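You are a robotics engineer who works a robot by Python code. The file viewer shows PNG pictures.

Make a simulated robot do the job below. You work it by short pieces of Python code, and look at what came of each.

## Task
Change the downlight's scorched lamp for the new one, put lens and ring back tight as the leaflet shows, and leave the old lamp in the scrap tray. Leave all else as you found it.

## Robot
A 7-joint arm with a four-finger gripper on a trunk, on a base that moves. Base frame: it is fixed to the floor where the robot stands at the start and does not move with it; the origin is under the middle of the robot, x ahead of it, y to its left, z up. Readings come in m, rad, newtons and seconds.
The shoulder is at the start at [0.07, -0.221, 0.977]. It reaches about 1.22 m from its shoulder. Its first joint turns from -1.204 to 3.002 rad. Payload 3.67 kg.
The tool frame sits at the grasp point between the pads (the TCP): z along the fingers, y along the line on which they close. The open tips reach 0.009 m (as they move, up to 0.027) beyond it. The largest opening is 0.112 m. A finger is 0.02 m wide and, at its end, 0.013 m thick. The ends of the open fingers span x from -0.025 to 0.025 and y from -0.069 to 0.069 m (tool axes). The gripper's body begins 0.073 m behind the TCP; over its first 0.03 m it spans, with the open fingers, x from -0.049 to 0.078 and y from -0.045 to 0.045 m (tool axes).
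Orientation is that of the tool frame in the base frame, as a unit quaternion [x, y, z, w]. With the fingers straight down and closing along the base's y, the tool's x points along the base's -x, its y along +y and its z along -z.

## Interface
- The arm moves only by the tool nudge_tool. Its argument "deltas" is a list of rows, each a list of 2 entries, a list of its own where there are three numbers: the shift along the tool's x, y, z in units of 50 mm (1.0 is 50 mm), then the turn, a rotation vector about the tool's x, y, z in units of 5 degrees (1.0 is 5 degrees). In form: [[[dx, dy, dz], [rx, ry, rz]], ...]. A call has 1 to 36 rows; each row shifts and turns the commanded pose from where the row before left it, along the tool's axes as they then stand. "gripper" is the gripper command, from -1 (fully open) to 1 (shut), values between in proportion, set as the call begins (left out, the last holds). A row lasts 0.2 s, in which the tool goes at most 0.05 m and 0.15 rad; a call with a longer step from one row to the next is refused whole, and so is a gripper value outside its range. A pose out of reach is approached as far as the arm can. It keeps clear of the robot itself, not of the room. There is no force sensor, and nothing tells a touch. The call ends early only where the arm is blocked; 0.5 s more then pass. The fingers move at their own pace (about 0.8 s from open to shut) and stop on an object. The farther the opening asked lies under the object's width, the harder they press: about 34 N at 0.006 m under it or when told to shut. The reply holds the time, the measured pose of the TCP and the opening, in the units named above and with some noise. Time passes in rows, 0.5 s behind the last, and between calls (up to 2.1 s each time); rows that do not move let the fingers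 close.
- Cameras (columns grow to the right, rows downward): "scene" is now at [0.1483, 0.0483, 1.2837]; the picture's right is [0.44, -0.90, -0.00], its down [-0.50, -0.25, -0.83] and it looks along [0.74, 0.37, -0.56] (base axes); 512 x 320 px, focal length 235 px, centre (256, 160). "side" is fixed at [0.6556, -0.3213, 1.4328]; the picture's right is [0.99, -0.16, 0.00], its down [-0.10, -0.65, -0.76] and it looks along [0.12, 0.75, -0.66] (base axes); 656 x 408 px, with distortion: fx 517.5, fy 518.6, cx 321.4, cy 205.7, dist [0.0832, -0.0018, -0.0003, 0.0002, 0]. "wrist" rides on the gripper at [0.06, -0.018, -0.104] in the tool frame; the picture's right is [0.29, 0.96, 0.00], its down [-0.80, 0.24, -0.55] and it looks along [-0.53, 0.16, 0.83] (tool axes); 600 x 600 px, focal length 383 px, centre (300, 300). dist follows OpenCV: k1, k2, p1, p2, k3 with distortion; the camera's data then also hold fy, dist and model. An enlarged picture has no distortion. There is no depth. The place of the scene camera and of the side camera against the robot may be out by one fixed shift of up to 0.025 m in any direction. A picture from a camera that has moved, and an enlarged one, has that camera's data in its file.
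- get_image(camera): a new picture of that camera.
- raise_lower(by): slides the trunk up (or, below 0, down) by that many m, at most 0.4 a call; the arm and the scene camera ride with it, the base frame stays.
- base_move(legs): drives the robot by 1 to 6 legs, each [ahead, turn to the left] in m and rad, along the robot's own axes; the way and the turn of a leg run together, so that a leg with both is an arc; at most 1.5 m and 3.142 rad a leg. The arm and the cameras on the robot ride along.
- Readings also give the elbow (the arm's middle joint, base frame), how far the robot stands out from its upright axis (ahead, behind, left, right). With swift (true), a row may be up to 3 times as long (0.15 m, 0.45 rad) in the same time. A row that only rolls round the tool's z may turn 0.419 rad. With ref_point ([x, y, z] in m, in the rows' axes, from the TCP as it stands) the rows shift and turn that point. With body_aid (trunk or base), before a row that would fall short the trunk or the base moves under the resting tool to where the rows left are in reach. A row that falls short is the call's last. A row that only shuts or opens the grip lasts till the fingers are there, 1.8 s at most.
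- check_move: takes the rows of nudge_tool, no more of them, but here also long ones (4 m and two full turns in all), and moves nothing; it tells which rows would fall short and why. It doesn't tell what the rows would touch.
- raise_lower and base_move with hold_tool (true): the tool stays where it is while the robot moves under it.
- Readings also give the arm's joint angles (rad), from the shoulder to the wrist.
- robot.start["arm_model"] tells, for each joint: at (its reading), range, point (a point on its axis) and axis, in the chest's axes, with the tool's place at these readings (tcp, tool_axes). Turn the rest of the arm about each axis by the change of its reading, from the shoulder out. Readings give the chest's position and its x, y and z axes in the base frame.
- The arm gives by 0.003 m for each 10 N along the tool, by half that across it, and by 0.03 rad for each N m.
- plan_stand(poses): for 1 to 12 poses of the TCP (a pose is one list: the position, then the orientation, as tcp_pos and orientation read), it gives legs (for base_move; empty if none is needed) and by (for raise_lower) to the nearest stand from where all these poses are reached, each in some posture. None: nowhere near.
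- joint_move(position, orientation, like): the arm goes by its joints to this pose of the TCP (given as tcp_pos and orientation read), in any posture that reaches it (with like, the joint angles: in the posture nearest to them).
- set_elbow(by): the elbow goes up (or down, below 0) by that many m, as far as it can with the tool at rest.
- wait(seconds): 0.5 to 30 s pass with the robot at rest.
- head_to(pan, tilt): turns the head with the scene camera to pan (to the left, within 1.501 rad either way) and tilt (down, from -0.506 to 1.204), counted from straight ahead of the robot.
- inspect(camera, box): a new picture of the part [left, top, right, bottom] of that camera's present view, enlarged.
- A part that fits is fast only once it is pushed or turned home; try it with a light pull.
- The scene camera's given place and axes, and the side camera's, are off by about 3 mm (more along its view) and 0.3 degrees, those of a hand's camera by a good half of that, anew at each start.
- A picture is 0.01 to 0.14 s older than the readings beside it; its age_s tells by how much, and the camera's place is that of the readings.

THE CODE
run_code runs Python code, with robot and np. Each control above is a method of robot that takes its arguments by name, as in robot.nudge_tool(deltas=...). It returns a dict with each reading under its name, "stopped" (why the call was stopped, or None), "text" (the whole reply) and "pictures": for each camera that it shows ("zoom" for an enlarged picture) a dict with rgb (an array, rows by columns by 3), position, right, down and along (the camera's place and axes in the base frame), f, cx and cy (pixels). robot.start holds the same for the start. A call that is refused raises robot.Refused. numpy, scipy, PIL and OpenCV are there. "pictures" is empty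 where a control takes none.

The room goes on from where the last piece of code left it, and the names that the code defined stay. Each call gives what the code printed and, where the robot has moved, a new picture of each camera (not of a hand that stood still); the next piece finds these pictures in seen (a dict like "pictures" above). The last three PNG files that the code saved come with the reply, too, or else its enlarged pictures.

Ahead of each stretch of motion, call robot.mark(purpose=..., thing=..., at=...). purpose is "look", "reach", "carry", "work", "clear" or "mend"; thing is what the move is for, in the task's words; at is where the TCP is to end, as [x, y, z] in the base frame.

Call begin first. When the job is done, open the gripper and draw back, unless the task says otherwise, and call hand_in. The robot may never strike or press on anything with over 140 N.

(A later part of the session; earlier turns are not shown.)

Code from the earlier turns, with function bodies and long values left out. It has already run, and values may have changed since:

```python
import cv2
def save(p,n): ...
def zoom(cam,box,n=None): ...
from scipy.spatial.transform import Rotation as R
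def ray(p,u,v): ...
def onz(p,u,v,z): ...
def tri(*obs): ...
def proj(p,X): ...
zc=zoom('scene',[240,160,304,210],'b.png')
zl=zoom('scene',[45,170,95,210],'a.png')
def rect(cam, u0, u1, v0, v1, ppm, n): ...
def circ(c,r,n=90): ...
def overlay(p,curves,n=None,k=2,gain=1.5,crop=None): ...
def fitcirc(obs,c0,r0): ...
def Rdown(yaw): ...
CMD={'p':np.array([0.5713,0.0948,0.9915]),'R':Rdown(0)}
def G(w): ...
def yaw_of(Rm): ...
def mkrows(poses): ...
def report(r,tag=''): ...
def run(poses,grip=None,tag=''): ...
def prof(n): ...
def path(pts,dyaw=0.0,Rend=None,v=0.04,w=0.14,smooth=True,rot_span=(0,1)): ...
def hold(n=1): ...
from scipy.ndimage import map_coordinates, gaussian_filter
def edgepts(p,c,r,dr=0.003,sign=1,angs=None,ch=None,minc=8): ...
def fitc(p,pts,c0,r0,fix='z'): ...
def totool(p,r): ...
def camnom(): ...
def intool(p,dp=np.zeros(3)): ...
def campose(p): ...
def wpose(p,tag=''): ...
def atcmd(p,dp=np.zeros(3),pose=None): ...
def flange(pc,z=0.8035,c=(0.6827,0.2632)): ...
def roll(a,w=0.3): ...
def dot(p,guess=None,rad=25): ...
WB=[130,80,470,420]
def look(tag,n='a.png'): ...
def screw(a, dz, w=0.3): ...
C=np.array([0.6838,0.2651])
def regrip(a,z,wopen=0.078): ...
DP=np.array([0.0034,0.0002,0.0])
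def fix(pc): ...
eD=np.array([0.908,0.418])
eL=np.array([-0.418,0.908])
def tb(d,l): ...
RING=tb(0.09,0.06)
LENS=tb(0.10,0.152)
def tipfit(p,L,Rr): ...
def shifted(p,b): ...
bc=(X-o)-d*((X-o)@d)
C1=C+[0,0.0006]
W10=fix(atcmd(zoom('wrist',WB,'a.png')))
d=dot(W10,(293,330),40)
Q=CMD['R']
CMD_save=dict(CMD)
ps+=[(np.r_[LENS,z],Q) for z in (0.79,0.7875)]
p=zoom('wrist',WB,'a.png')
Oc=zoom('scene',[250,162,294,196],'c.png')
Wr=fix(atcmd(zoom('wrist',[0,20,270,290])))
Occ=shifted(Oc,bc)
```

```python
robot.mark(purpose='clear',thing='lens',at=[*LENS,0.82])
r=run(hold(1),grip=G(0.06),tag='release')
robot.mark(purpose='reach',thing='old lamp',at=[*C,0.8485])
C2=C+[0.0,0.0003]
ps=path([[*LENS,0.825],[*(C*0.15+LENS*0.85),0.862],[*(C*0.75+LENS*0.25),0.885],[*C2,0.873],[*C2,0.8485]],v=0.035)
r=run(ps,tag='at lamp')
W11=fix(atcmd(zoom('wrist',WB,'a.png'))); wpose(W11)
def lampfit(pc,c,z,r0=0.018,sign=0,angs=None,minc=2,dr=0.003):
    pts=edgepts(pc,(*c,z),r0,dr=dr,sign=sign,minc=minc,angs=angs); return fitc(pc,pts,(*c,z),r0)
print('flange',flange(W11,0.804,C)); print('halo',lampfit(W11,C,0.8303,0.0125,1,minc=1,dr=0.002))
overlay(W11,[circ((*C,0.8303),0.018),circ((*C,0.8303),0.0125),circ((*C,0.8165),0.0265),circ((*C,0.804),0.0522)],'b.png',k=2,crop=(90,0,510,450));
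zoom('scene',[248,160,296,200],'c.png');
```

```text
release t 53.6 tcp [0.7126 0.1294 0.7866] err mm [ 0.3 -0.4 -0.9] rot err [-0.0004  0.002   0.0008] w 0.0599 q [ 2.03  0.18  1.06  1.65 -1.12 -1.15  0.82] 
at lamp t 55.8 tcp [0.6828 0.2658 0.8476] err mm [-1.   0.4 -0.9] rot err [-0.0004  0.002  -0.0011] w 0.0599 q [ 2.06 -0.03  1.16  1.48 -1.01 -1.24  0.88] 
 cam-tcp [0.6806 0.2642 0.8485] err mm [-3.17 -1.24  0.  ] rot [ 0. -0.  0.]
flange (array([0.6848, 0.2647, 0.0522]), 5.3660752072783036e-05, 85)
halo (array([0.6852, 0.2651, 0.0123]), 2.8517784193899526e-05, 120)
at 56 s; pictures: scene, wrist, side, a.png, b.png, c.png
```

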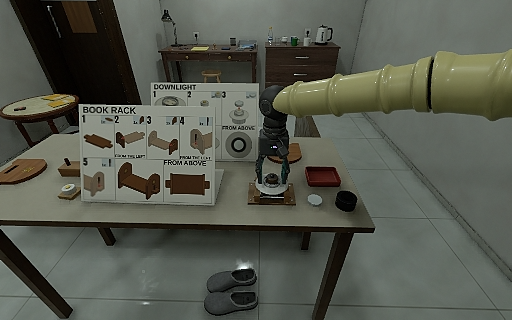

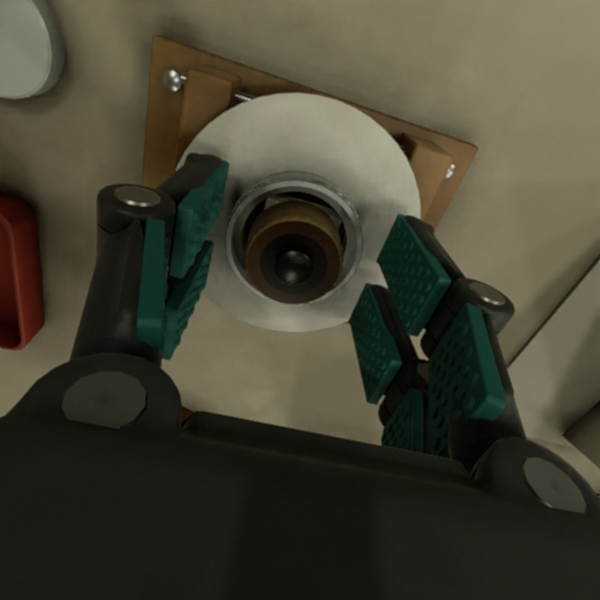

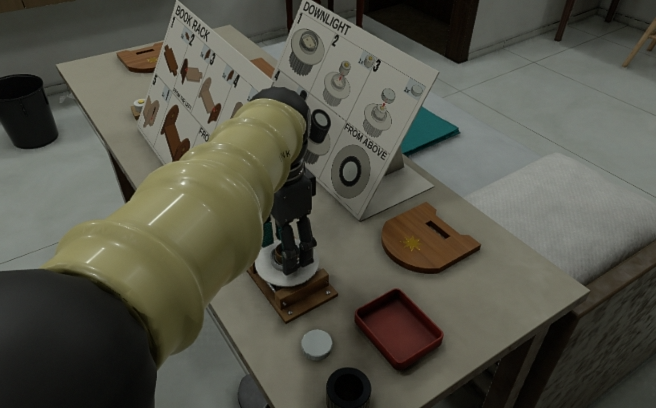

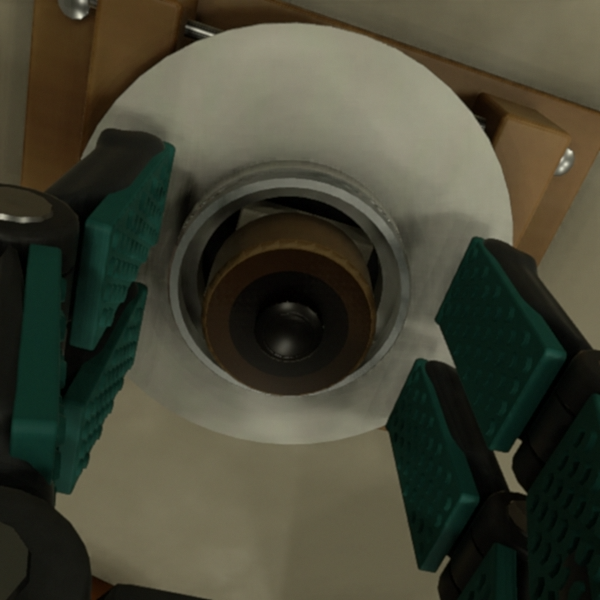

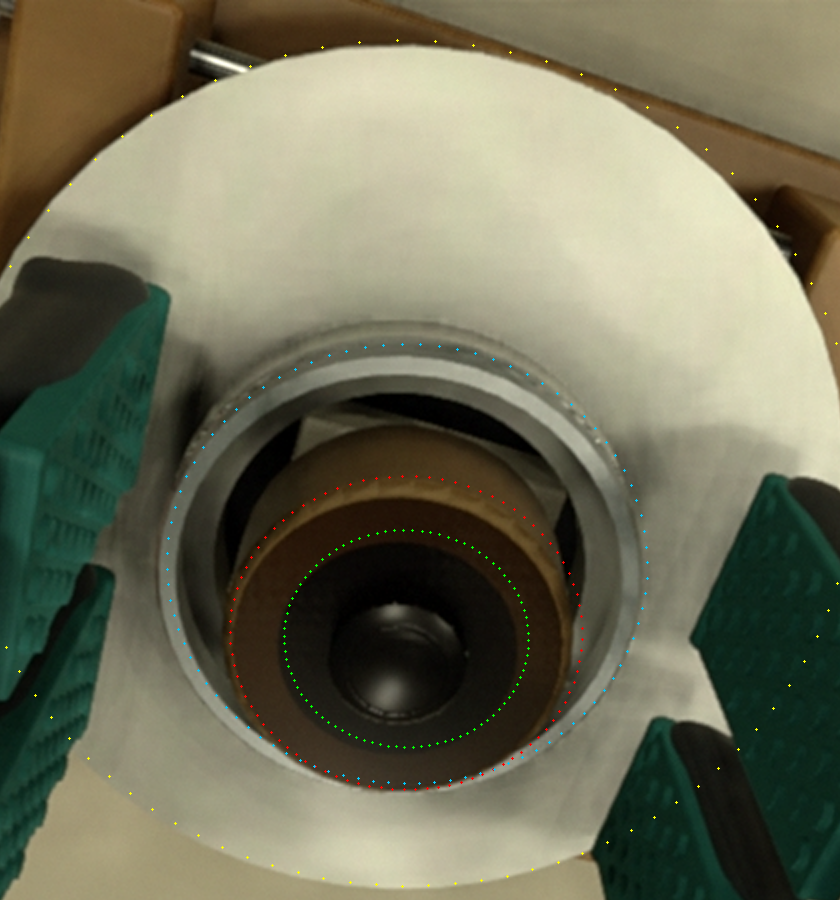

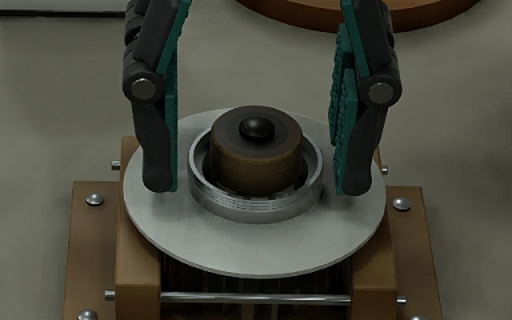

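```python
C3=C2+[0.0008,-0.0003]
r=run([(np.r_[C3,0.849],CMD['R'])]+[(np.r_[C3,0.849],CMD['R'])],grip=1.0,tag='grip lamp')
W12=fix(atcmd(zoom('wrist',WB,'a.png')))
def halo_tool(p,z=0.0185,c=(0,0),r=0.0123,sign=1,fixm='r'):
    t=intool(p,DP); pts=edgepts(t,(*c,z),r,dr=0.002,sign=sign,minc=1); return fitc(t,pts,(*c,z),r,fix=fixm)
print('flange',flange(W12,0.804,C),'halo',halo_tool(W12),halo_tool(W12,fixm='z'))
OLD_GRIP=(CMD['p'].copy(),CMD['R'])
robot.mark(purpose='work',thing='old lamp',at=[*C3,0.875])
r=run([(np.r_[C3,z],CMD['R']) for z in (0.851,0.854,0.858,0.863,0.869,0.875)],tag='pull')
W13=fix(atcmd(zoom('wrist',WB,'b.png'))); print('halo',halo_tool(W13),halo_tool(W13,fixm='z'))
zoom('scene',[248,155,296,195],'c.png');
```

```text
grip lamp t 56.8 tcp [0.6847 0.2652 0.8492] err mm [0.1 0.1 0.2] rot err [0.0035 0.0028 0.0032] w 0.0332 q [ 2.06 -0.03  1.16  1.48 -1.01 -1.24  0.87] 
flange (array([0.6849, 0.2647, 0.0522]), 4.981060407662982e-05, 78) halo (array([-0.0005, -0.0003,  0.0182]), 4.007084067075926e-05, 114) (array([-0.0006, -0.0002,  0.0123]), 4.0193606141511115e-05, 114)
pull t 58.4 tcp [0.6834 0.2636 0.8748] err mm [-1.2 -1.5 -0.2] rot err [0.0039 0.0009 0.0032] w 0.0332 q [ 2.08 -0.02  1.18  1.47 -0.99 -1.27  0.86] 
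halo (array([-0.0004, -0.0003,  0.0181]), 4.42681405642114e-05, 112) (array([-0.0006, -0.0002,  0.0123]), 4.405676634297324e-05, 112)
at 58 s; pictures: scene, wrist, side, a.png, b.png, c.png
```

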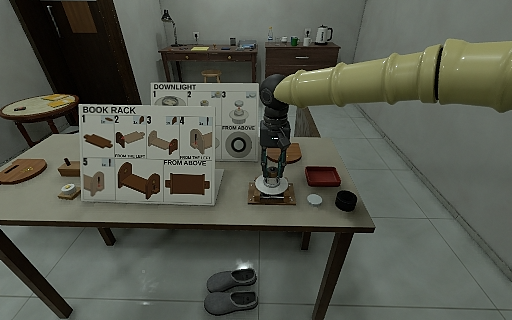

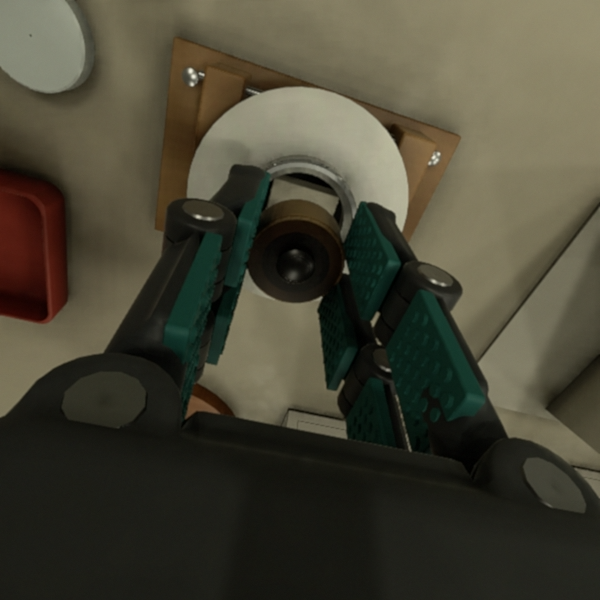

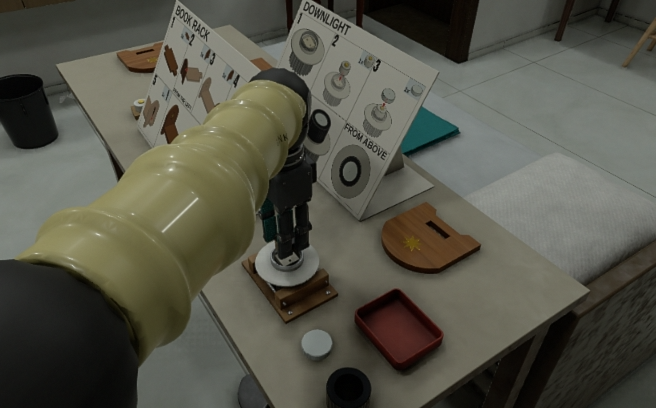

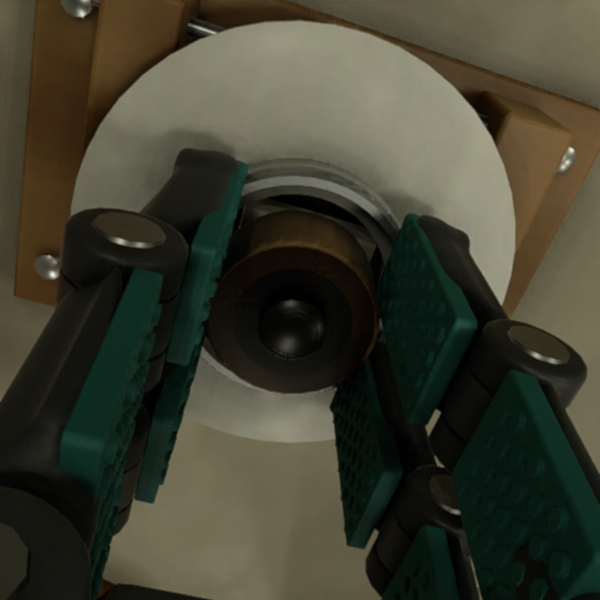

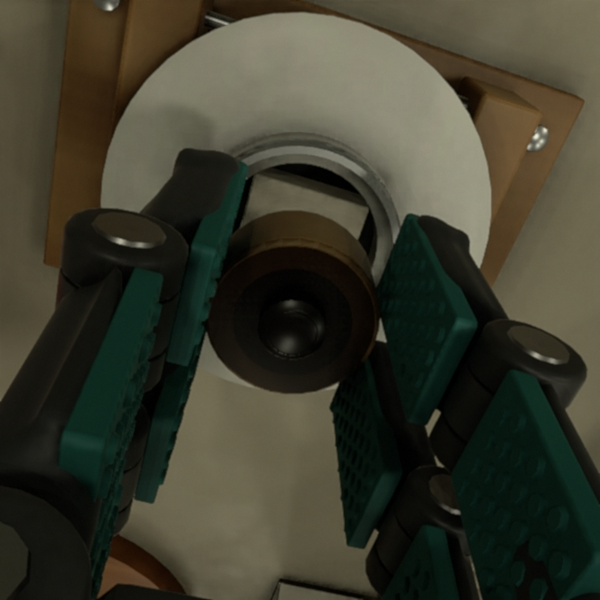

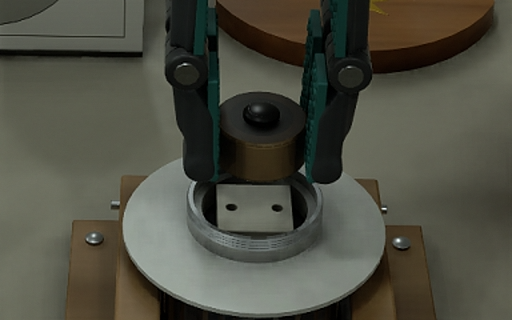

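```python
zt_c=shifted(zoom('scene',[295,155,359,195]),bc)
for uv in [(85,92),(335,92),(370,218),(105,218)]: print(onz(zt_c,*uv,0.78))
sd_t=zoom('side',[345,280,455,375],'b.png')
TRAY=np.array([0.842,0.139])
overlay(zt_c,[circ((*TRAY,0.761),0.018),circ((*TRAY,0.78),0.04)],'a.png',k=1);
```

```text
[0.8528 0.2016 0.78  ]
[0.9034 0.0991 0.78  ]
[0.817 0.069 0.78 ]
[0.7681 0.1682 0.78  ]
at 58 s; pictures: b.png, a.png
```

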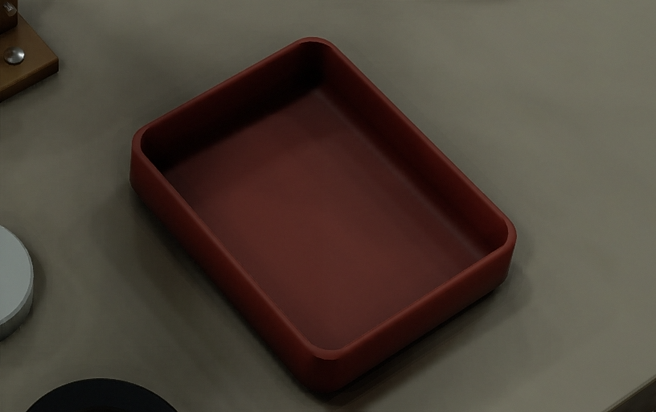

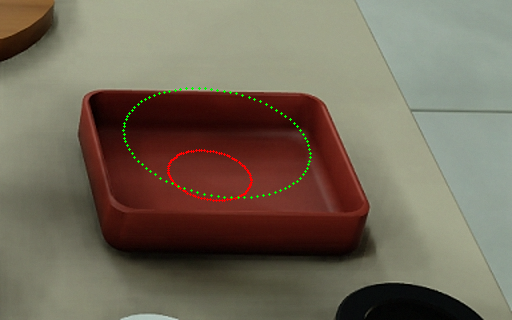

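```python
TRAY=np.array([0.836,0.135])
robot.mark(purpose='carry',thing='old lamp',at=[*TRAY,0.808])
ps=path([[*(C*0.8+TRAY*0.2),0.884],[*(C*0.2+TRAY*0.8),0.868],[*TRAY,0.838],[*TRAY,0.815]],v=0.035)
ps+=[(np.r_[TRAY,z],CMD['R']) for z in (0.811,0.8085)]
r=run(ps,tag='tray')
p=zoom('wrist',WB,'a.png'); wpose(p); print(halo_tool(p))
zoom('scene',[295,155,359,195],'b.png');
Hc=zoom('scene',[250,166,294,196],'c.png')
```

```text
tray t 60.9 tcp [0.8361 0.1335 0.8082] err mm [ 0.1 -1.5 -0.3] rot err [0.0039 0.0009 0.0032] w 0.0332 q [ 1.94  0.1   1.08  1.28 -1.06 -1.28  0.58] 
 cam-tcp [0.8355 0.1336 0.8078] err mm [-0.53 -1.4  -0.68] rot [0.0032 0.0004 0.0004]
(array([-0.0005, -0.0003,  0.0182]), 3.65106539764546e-05, 119)
at 61 s; pictures: scene, wrist, side, a.png, b.png, c.png
```

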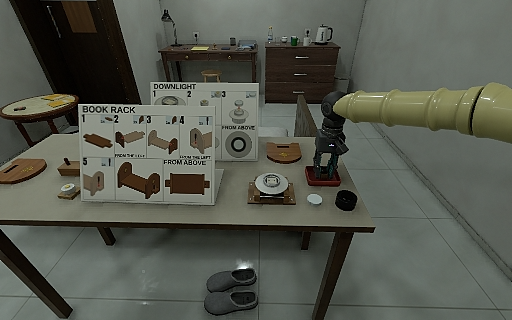

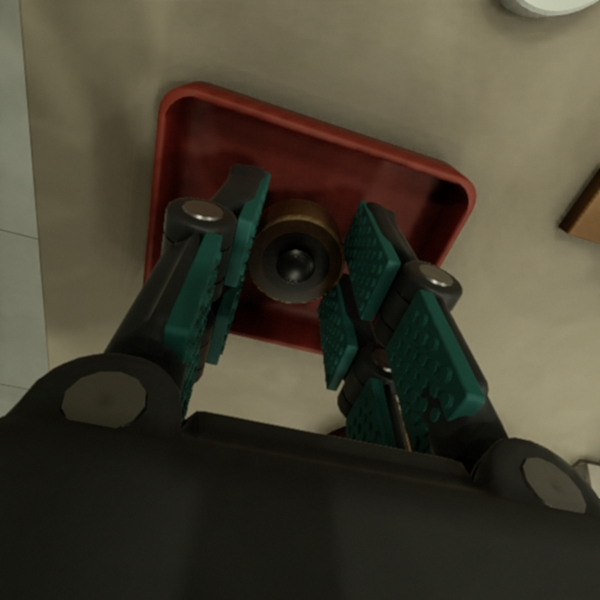

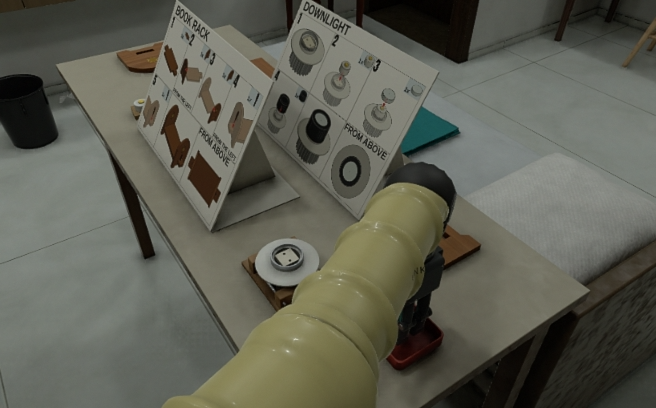

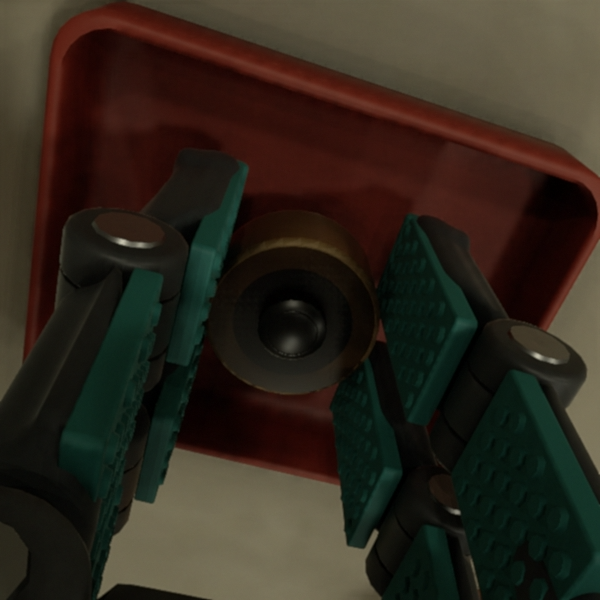

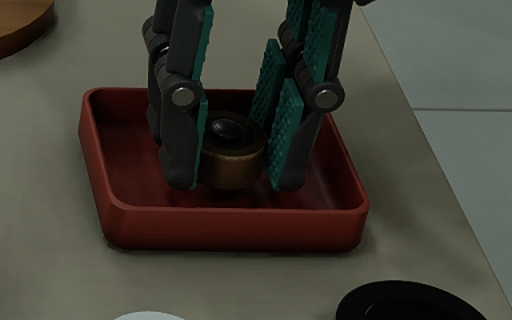

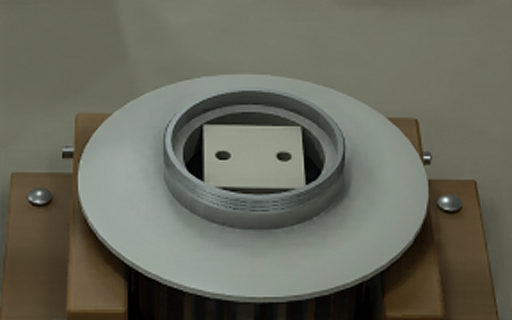

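```python
robot.mark(purpose='clear',thing='old lamp',at=[0.64,0.06,0.93])
r=run(hold(1),grip=G(0.054),tag='release')
ps=path([[*TRAY,0.85],[0.79,0.118,0.90],[0.64,0.06,0.93]],v=0.045)
r=run(ps,tag='back'); print(r['text'])
zoom('scene',[295,155,359,195],'a.png');
zoom('side',[345,280,455,375],'b.png');
Hs=zoom('side',[262,238,312,278],'c.png')
```

```text
release t 61.5 tcp [0.8364 0.1334 0.8079] err mm [ 0.4 -1.6 -0.6] rot err [0.0039 0.0009 0.0032] w 0.0545 q [ 1.94  0.1   1.08  1.28 -1.06 -1.28  0.57] 
back t 63.8 tcp [0.6402 0.0578 0.9309] err mm [ 0.2 -2.2  0.9] rot err [ 0.0043 -0.0011  0.0032] w 0.0545 q [ 2.22  0.37  1.15  1.86 -1.01 -1.28  0.84] 
clock: 63.8
tcp_pos: [0.6402, 0.0578, 0.9309]
orientation: [-0.216, 0.976, 0.002, 0.001]
width: 0.0545
joint angles: [2.225, 0.372, 1.148, 1.859, -1.012, -1.283, 0.841]
elbow: [0.474, -0.3789, 1.2658]
joints allow a turn about the tool's z of: [2.967, -4.014]
trunk travel left (down, up): [-0.425, 0.415]
robot x, y, heading: [-0.0005, 0.0004, -0.002]
stands out: [0.694, 0.28, 0.3, 0.464]
chest position: [-0.0004, 0.0004, 0.9774]
chest axes: [[1.0, 0.0, -0.0003], [0.0, 1.0, 0.0003], [0.0003, -0.0003, 1.0]]
head pan, tilt: [0.459, 0.59]
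at 64 s; pictures: scene, wrist, side, a.png, b.png, c.png
```

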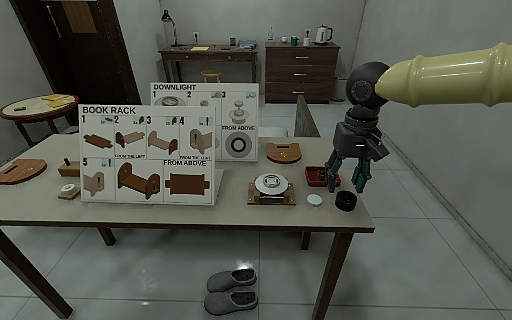

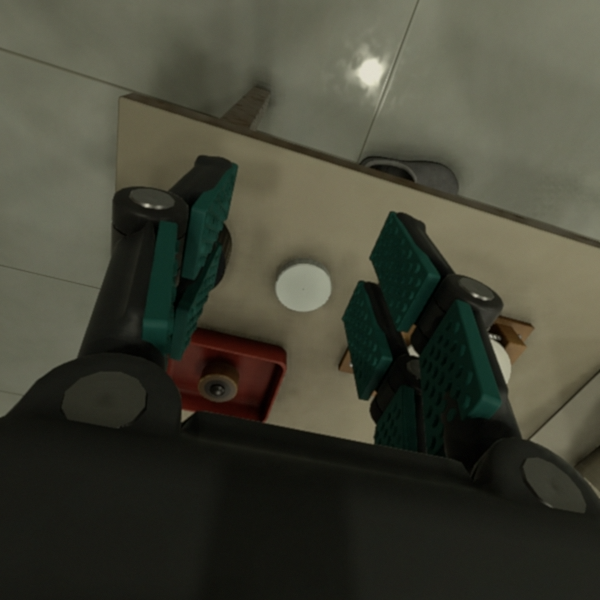

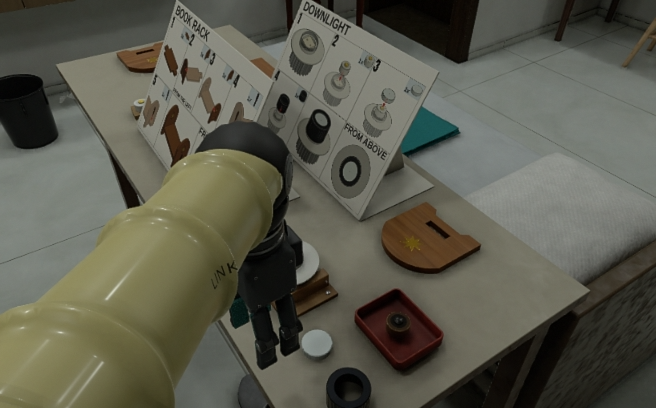

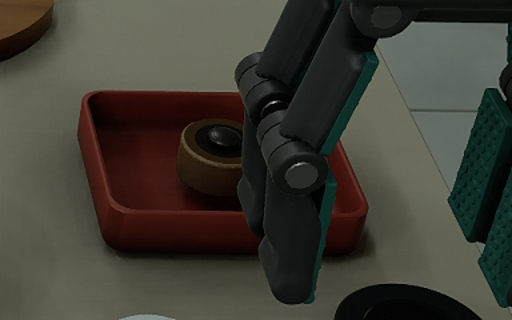

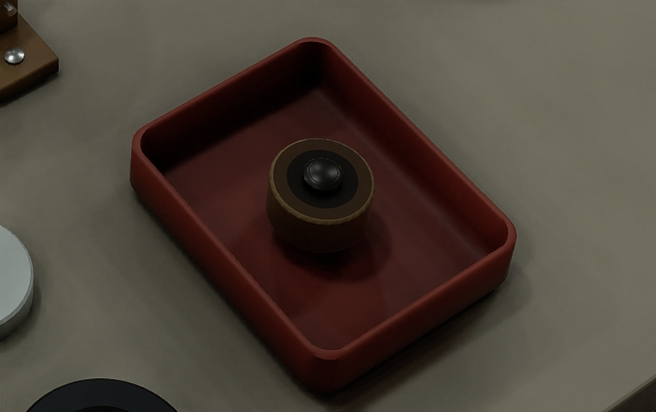

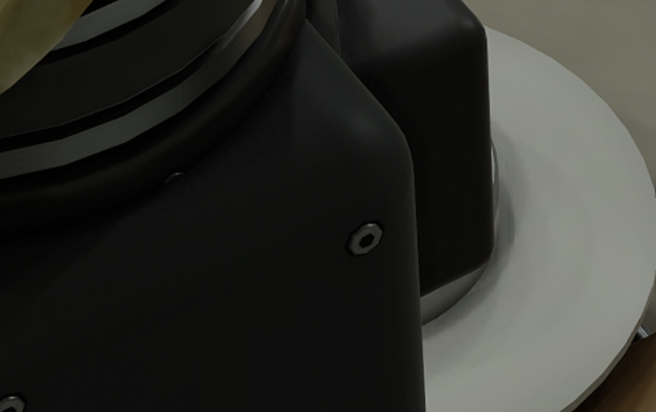

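```python
Ns=zoom('side',[110,75,180,135],'a.png')
Hc=zoom('scene',[256,172,288,194],'b.png')
def blob(p,g,rad=14):
    im=gaussian_filter(p['rgb'].astype(float).mean(2),0.7); u0,v0=[int(a) for a in g]; w=im[v0-rad:v0+rad+1,u0-rad:u0+rad+1]
    m=(w<(np.percentile(w,85)*0.65+w.min()*0.35)).astype(np.uint8); n,lab,st,cen=cv2.connectedComponentsWithStats(m); k=lab[rad,rad]
    return cen[k]+[u0-rad+.5,v0-rad+.5],st[k]
print(Hc['f'],proj(shifted(Hc,bc),np.array([[*(C+eL*0.009),0.812],[*(C-eL*0.009),0.812]])))
```

```text
3422.7 [[211.0522 130.624 ]
 [294.2674 132.0399]]
at 64 s; pictures: a.png, b.png
```

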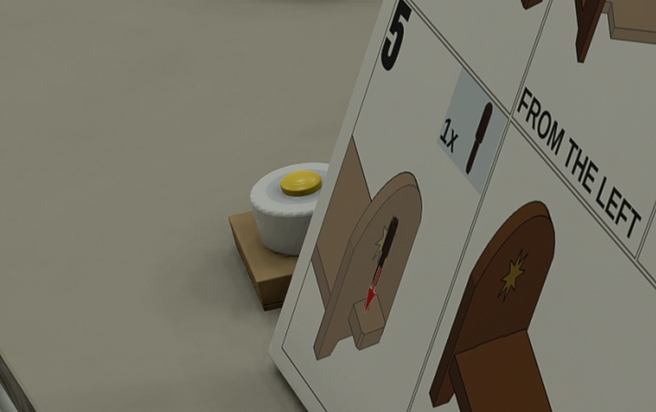

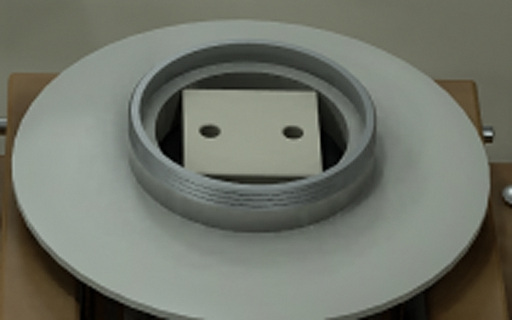

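```python
h1,s1=blob(Hc,(210,131),18);h2,s2=blob(Hc,(293,132),18); print(h1,s1,h2,s2)
Hcc=shifted(Hc,bc); a=onz(Hcc,*h1,0.812); b=onz(Hcc,*h2,0.812); print(a,b,np.linalg.norm(a-b),'hole line yaw (as tool yaw)',np.arctan2(-(a-b)[0],(a-b)[1]))
a=onz(Hcc,183,89,0.812);b=onz(Hcc,317,92,0.812); print(np.arctan2(-(a-b)[0],(a-b)[1]),np.linalg.norm(a-b))
a=onz(shifted(zc,bc),99,277,0.765);b=onz(shifted(zc,bc),408,281,0.765); print('plate',np.arctan2(-(a-b)[0],(a-b)[1]))
# new lamp
print('LED',tri((zl,238,133),(Ns,301,180)))
print('block FL top',tri((zl,155,209),(Ns,229,218)),'FR top',tri((zl,270,223),(Ns,259,286)))
print('leaf corner',tri((zl,346,250),(Ns,269,354)))
zt1=zoom('scene',[60,90,124,130],'a.png'); zt2=zoom('side',[150,0,230,50],'b.png')
```

```text
[209.7287 131.4148] [  7  12  22  13 223] [292.8543 132.5942] [  7  12  22  13 223]
[0.6796 0.2734 0.812 ] [0.6872 0.2571 0.812 ] 0.01797120215810923 hole line yaw (as tool yaw) 0.43582414652295604
0.42221539504498196 0.029429756819357857
plate 0.44038210052216603
LED (array([0.4018, 0.8515, 0.7923]), [0.002442820369515854, 0.0024428203695157544])
block FL top (array([0.3702, 0.8683, 0.7704]), [0.00237148579288771, 0.0023714857928876258]) FR top (array([0.3858, 0.819 , 0.7702]), [0.0024353529300169302, 0.0024353529300169116])
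leaf corner (array([0.3917, 0.783 , 0.7651]), [0.0018236646281390425, 0.0018236646281391854])
at 64 s; pictures: a.png, b.png
```

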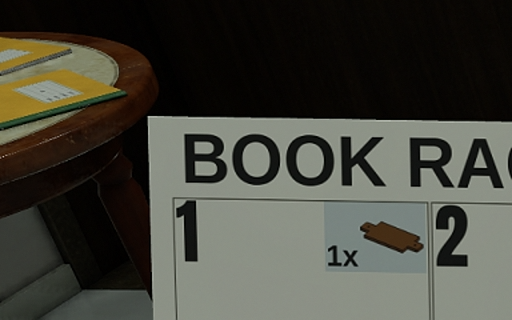

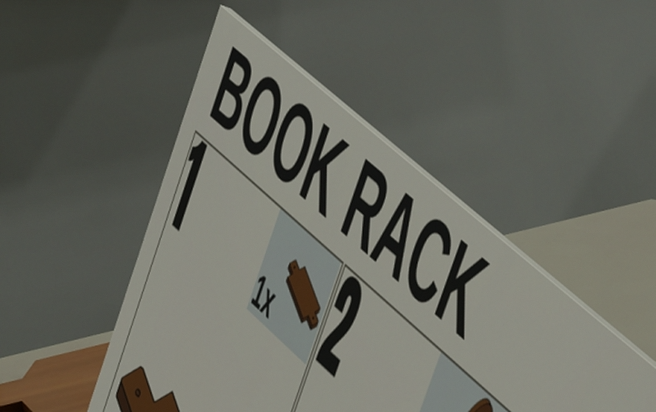

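```python
LT=tri((zt1,147,116),(zt2,220,6)); print(LT)
NEW=np.array([0.397,0.853])
robot.mark(purpose='reach',thing='new lamp',at=[*NEW,0.806])
r0=r
r=robot.base_move(legs=[[0.0,1.2]]); print(r['text'])
```

```text
(array([0.5292, 0.8441, 1.0259]), [0.0023778287630104155, 0.0023778287630103452])
clock: 67.2
tcp_pos: [0.1848, 0.6151, 0.9301]
orientation: [0.725, -0.688, -0.001, 0.001]
width: 0.0545
joint angles: [2.227, 0.37, 1.147, 1.857, -1.009, -1.285, 0.838]
elbow: [0.5266, 0.2988, 1.268]
trunk travel left (down, up): [-0.425, 0.415]
robot x, y, heading: [-0.0001, 0.0027, 1.187]
stands out: [0.695, 0.28, 0.3, 0.464]
chest position: [-0.0001, 0.0006, 0.9774]
chest axes: [[0.3726, 0.928, -0.0001], [-0.928, 0.3726, 0.0006], [0.0006, -0.0001, 1.0]]
head pan, tilt: [0.459, 0.59]
at 67 s; pictures: scene, wrist, side
```

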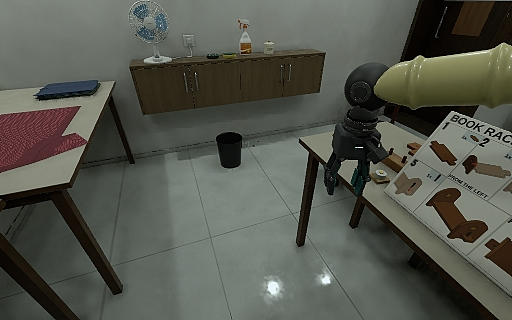

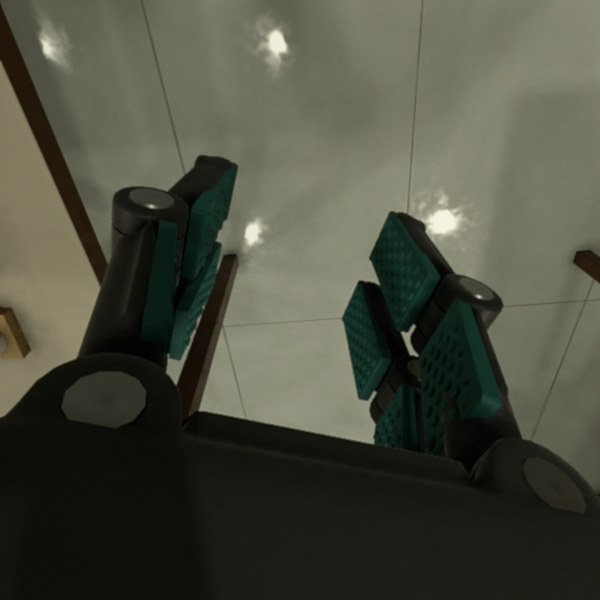

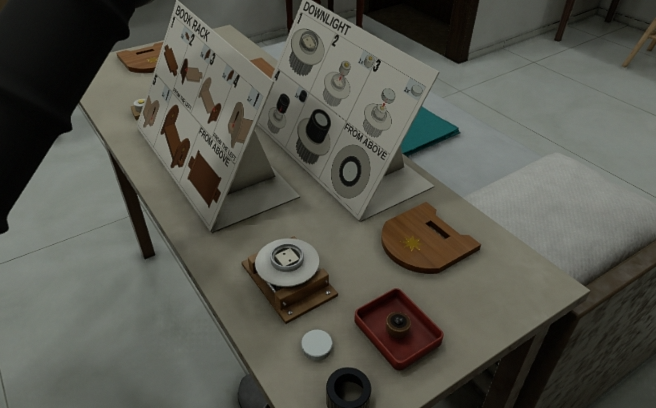

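```python
def rebase(r_old,r_new):
    def hd(r): a=np.array(r['chest axes']); return np.arctan2(a[0][1],a[0][0])
    d=hd(r_new)-hd(r_old); Z=R.from_euler('z',d)
    c0=np.array(r_old['chest position'])*[1,1,0]; c1=np.array(r_new['chest position'])*[1,1,0]
    CMD['p']=Z.apply(CMD['p']-c0)+c1; CMD['R']=Z*CMD['R']; report(r_new,'rebased')
rebase(r0,r)
N2=zoom('scene',[365,150,413,190],'a.png')
HOV=NEW-0.02*eD+0.004*eL
ps=path([[*(NEW-0.12*eD-0.02*eL),0.915],[*HOV,0.87]],Rend=Rdown(0.435),rot_span=(0,0.85))
print(len(ps),robot.check_move(deltas=mkrows(ps))['text'])
```

```text
rebased t 67.2 tcp [0.1848 0.6151 0.9301] err mm [ 1.6 -2.   0.1] rot err [-0.0001  0.0028  0.0018] w 0.0545 q [ 2.23  0.37  1.15  1.86 -1.01 -1.28  0.84] 
12 every row is in reach
at 67 s; pictures: scene, wrist, side, a.png
```

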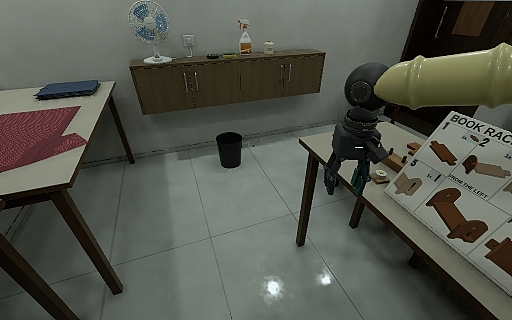

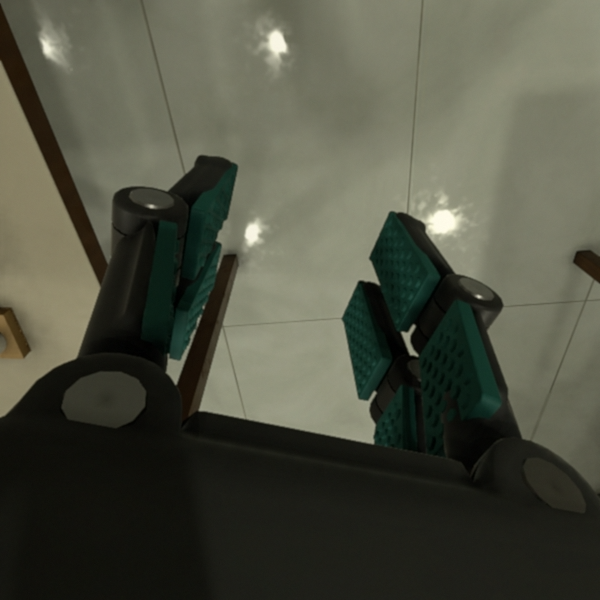

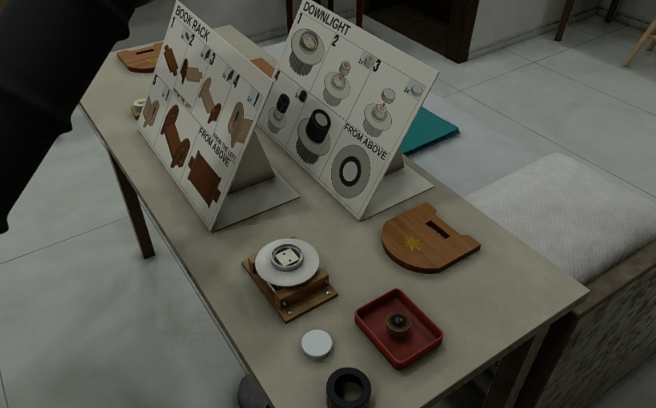

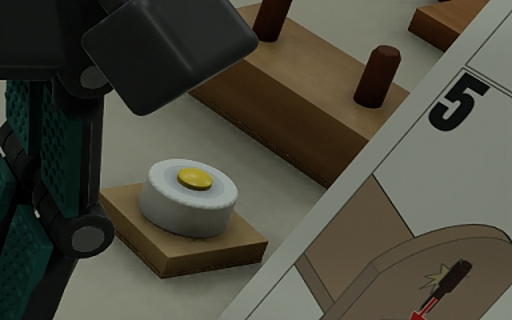

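```python
r=run(ps,grip=G(0.052),tag='hover new'); print(r['elbow'])
Wn=zoom('wrist',[100,40,500,440],'a.png'); x,Q=wpose(Wn); Wn1=fix(atcmd(Wn))
zoom('scene',[360,120,440,200],'b.png'); zoom('side',[90,20,210,140],'c.png');
```

```text
hover new t 70.1 tcp [0.3796 0.8472 0.8707] err mm [ 2.4 -1.1  0.7] rot err [0.0015 0.0024 0.0045] w 0.0516 q [ 2.04  0.21  0.89  1.13 -0.89 -1.32  1.41] 
[0.4837, 0.3871, 1.1893]
 cam-tcp [0.3786 0.8468 0.8707] err mm [ 1.45 -1.48  0.68] rot [0.003  0.0011 0.0043]
at 70 s; pictures: scene, wrist, side, a.png, b.png, c.png
```

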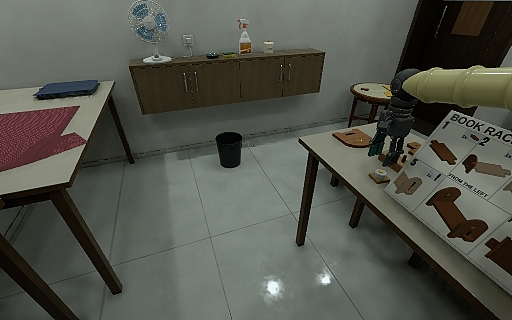

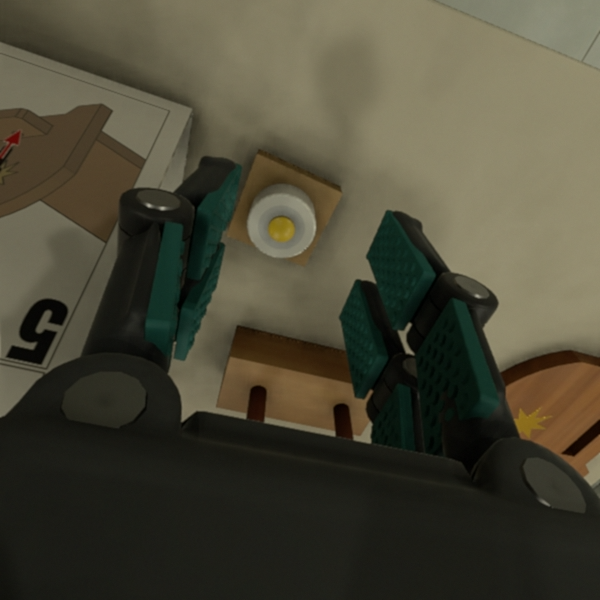

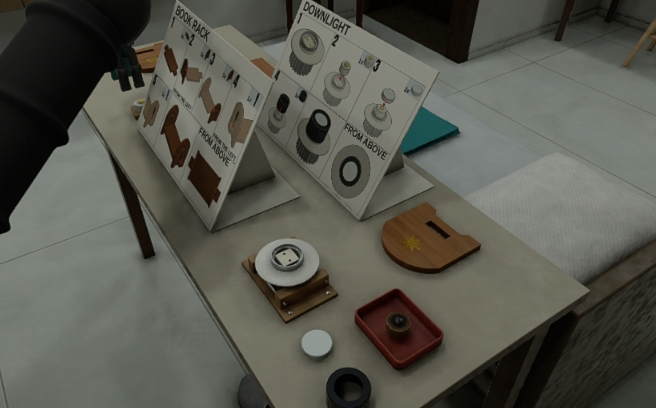

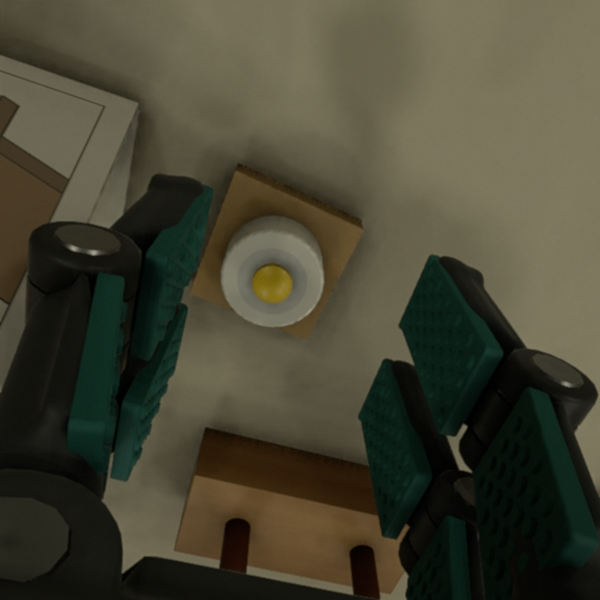

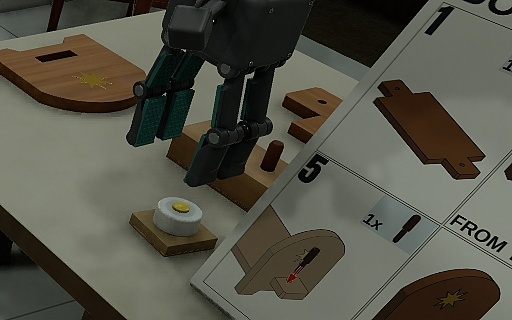

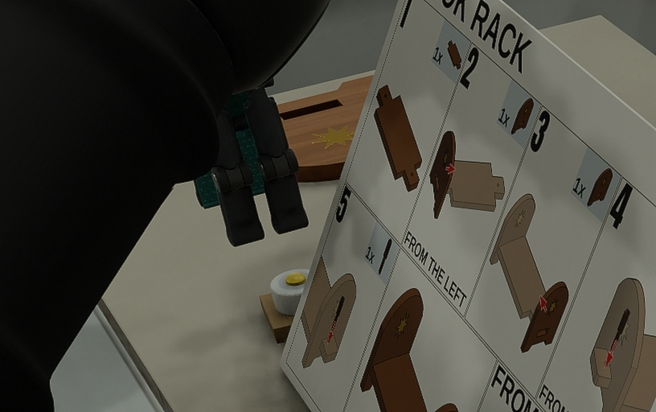

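```python
Wn2=fix(atcmd(zoom('wrist',[215,140,355,280],'a.png')))
g=onz(Wn1,272,277,0.787); print(g)
pts=edgepts(Wn2,(g[0],g[1],0.787),0.0123,dr=0.003,sign=1,minc=0.5); print('halo',fitc(Wn2,pts,g,0.0123,fix='r'),fitc(Wn2,pts,g,0.0123))
hx=fitc(Wn2,pts,g,0.0123,fix='r')[0]
for z in (0.760,0.764): c=onz(Wn1,139,102,z); print('leaf corner',c,'L gap',(hx[:2]-c[:2])@eL,'D',(hx[:2]-c[:2])@eD)
# leaflet edge higher up: intersect with its plane
c=onz(Wn1,139,102,0.763); up=np.r_[eD*0.5,0.866]; n=np.cross(np.r_[eL,0],up)
o,d=ray(seen_w:=fix(atcmd(seen['wrist'])),113,255); X=o+d*((c-o)@n)/(d@n); print(X,(hx[:2]-X[:2])@eL)
for uv in [(238,169),(364,229),(309,339),(190,292)]: print(onz(Wn1,*uv,0.7685))
overlay(Wn2,[circ(hx,0.0123),circ(hx,0.018),circ(hx-[0,0,0.018],0.018)],'b.png',k=1);
```

```text
[0.3919 0.8499 0.787 ]
halo (array([0.3936, 0.8515, 0.7862]), 2.293311704974592e-05, 120) (array([0.3933, 0.8513, 0.0122]), 2.283738802197257e-05, 120)
leaf corner [0.3832 0.7826 0.76  ] L gap 0.05820623214302686 D 0.03827186015143692
leaf corner [0.3822 0.783  0.764 ] L gap 0.057384783339107945 D 0.03903685733246714
[0.4261 0.7965 0.8415] 0.06350779545744993
[0.3759 0.8202 0.7685]
[0.3618 0.8673 0.7685]
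[0.4087 0.8829 0.7685]
[0.4241 0.8346 0.7685]
at 70 s; pictures: a.png, b.png
```

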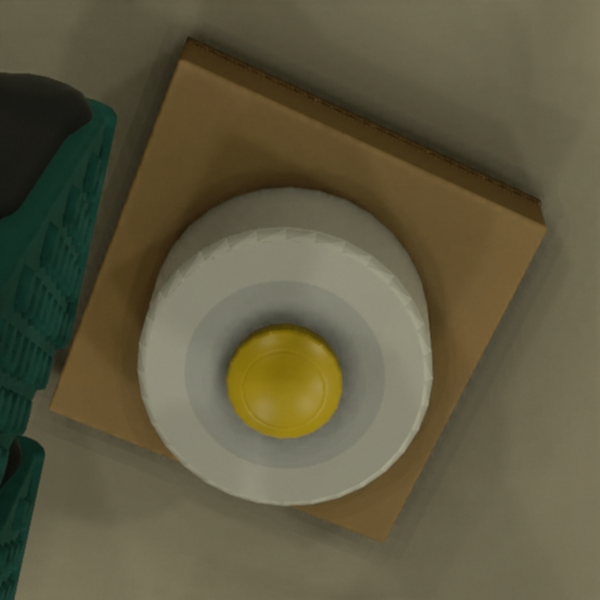

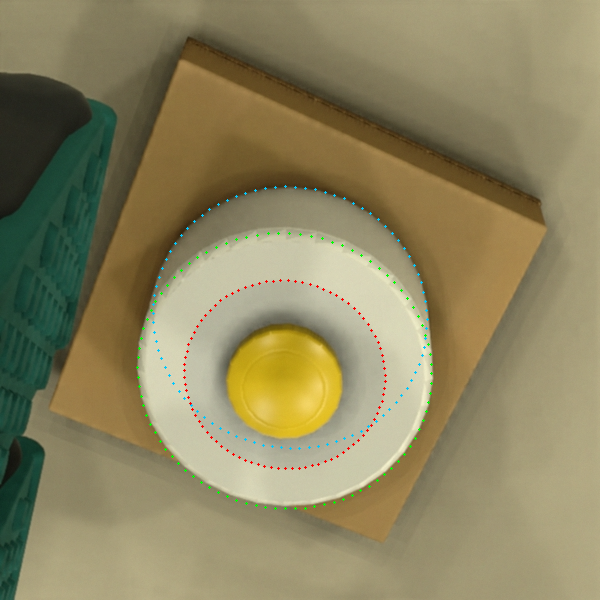

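```python
NEW=hx[:2].copy()
robot.mark(purpose='reach',thing='new lamp',at=[*NEW,0.805])
r=run(path([[*(NEW-0.003*eD+0.001*eL),0.84],[*NEW,0.82],[*NEW,0.805]],v=0.02),grip=G(0.048),tag='at new')
p=zoom('wrist',WB,'a.png'); wpose(p)
def halo_new(p,z=0.0185,c=(0,0)):
    t=intool(p,DP)
    for it in range(2):
        pts=edgepts(t,(*c,z),0.0123,dr=0.003 if it==0 else 0.0012,sign=1,minc=0.5); f=fitc(t,pts,(*c,z),0.0123,fix='r'); c=f[0][:2]; z=f[0][2]
    return f
print(halo_new(zoom('wrist',[230,195,360,325],'b.png')))
zoom('scene',[365,130,435,195],'c.png');
```

```text
at new t 71.6 tcp [0.3955 0.849  0.8038] err mm [ 1.9 -2.5 -1.2] rot err [0.0015 0.0024 0.0045] w 0.0475 q [ 1.98  0.22  0.86  1.13 -0.91 -1.24  1.4 ] 
 cam-tcp [0.3955 0.8497 0.8038] err mm [ 1.9  -1.8  -1.23] rot [0.004 0.002 0.002]
(array([-0.0002,  0.0013,  0.0174]), 2.2870010204856413e-05, 120)
at 72 s; pictures: scene, wrist, side, a.png, b.png, c.png
```

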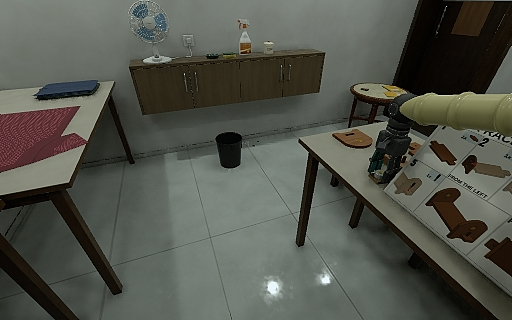

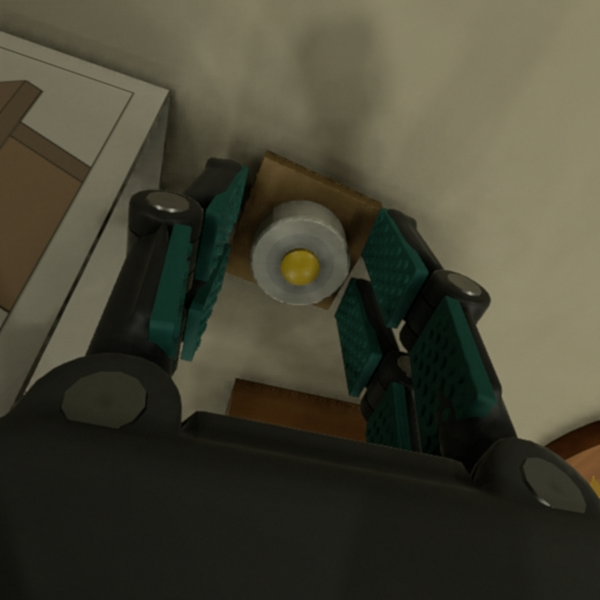

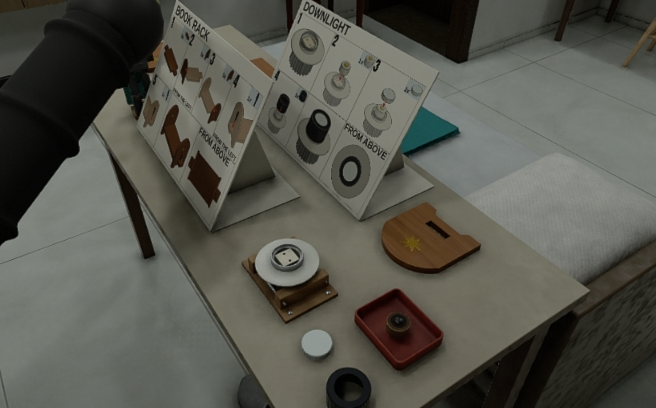

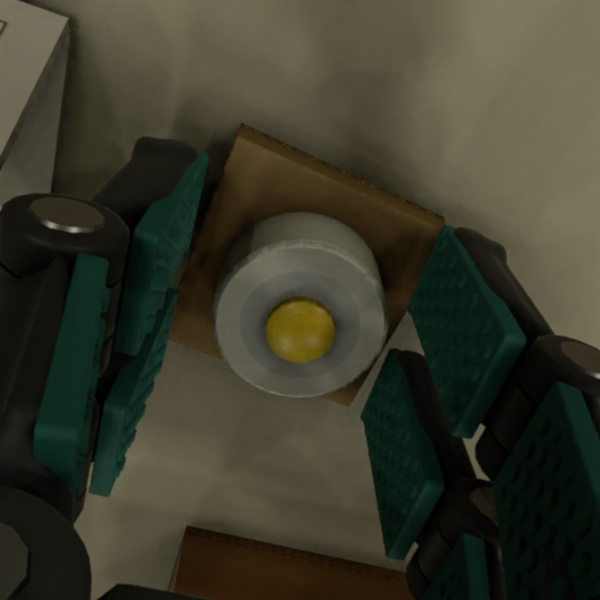

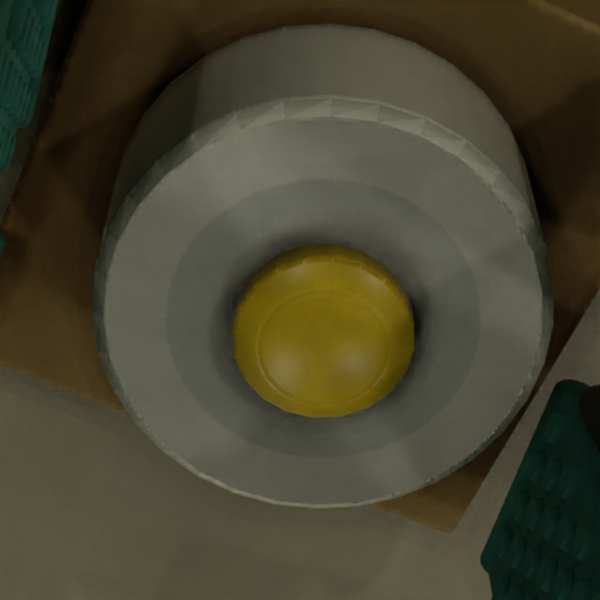

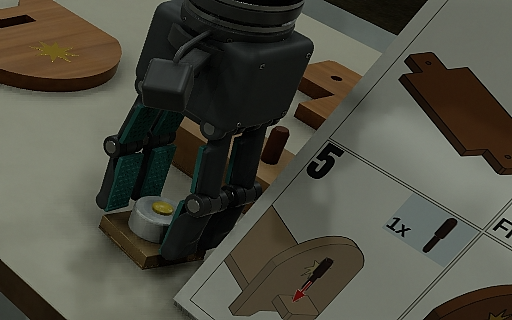

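```python
P=CMD['p']+CMD['R'].apply([0.0,0.0016,-0.0012])
r=run([(P,CMD['R'])]*2,tag='adj')
r=run(hold(1),grip=1.0,tag='grip new')
Wg=zoom('wrist',[230,195,360,325],'a.png'); print(halo_new(Wg))
Wg2=zoom('wrist',WB)
robot.mark(purpose='carry',thing='new lamp',at=[*C,0.849])
r=run([(P+[0,0,dz],CMD['R']) for dz in (0.002,0.006,0.012,0.02,0.028,0.034)],tag='lift new')
print(halo_new(zoom('wrist',[230,195,360,325])))
Wl=zoom('wrist',WB,'b.png')
Nc=zoom('scene',[362,150,402,190],'c.png');
```

```text
adj t 72.1 tcp [0.3938 0.8512 0.807 ] err mm [ 0.9 -1.7  0.8] rot err [0.0011 0.0043 0.0045] w 0.048 q [ 1.98  0.22  0.86  1.13 -0.91 -1.24  1.4 ] 
grip new t 73.1 tcp [0.3938 0.8513 0.8069] err mm [ 0.9 -1.6  0.7] rot err [0.003  0.0048 0.0045] w 0.0331 q [ 1.98  0.22  0.86  1.13 -0.91 -1.24  1.4 ] 
(array([-0.0001, -0.0003,  0.019 ]), 2.3074643917298486e-05, 120)
lift new t 74.7 tcp [0.3941 0.8504 0.8401] err mm [ 1.2 -2.5 -0.1] rot err [0.0011 0.0043 0.0045] w 0.0331 q [ 2.01  0.22  0.87  1.12 -0.9  -1.28  1.4 ] 
(array([-0.0001, -0.0003,  0.019 ]), 2.7201268299258813e-05, 120)
at 75 s; pictures: scene, wrist, side, a.png, b.png, c.png
```

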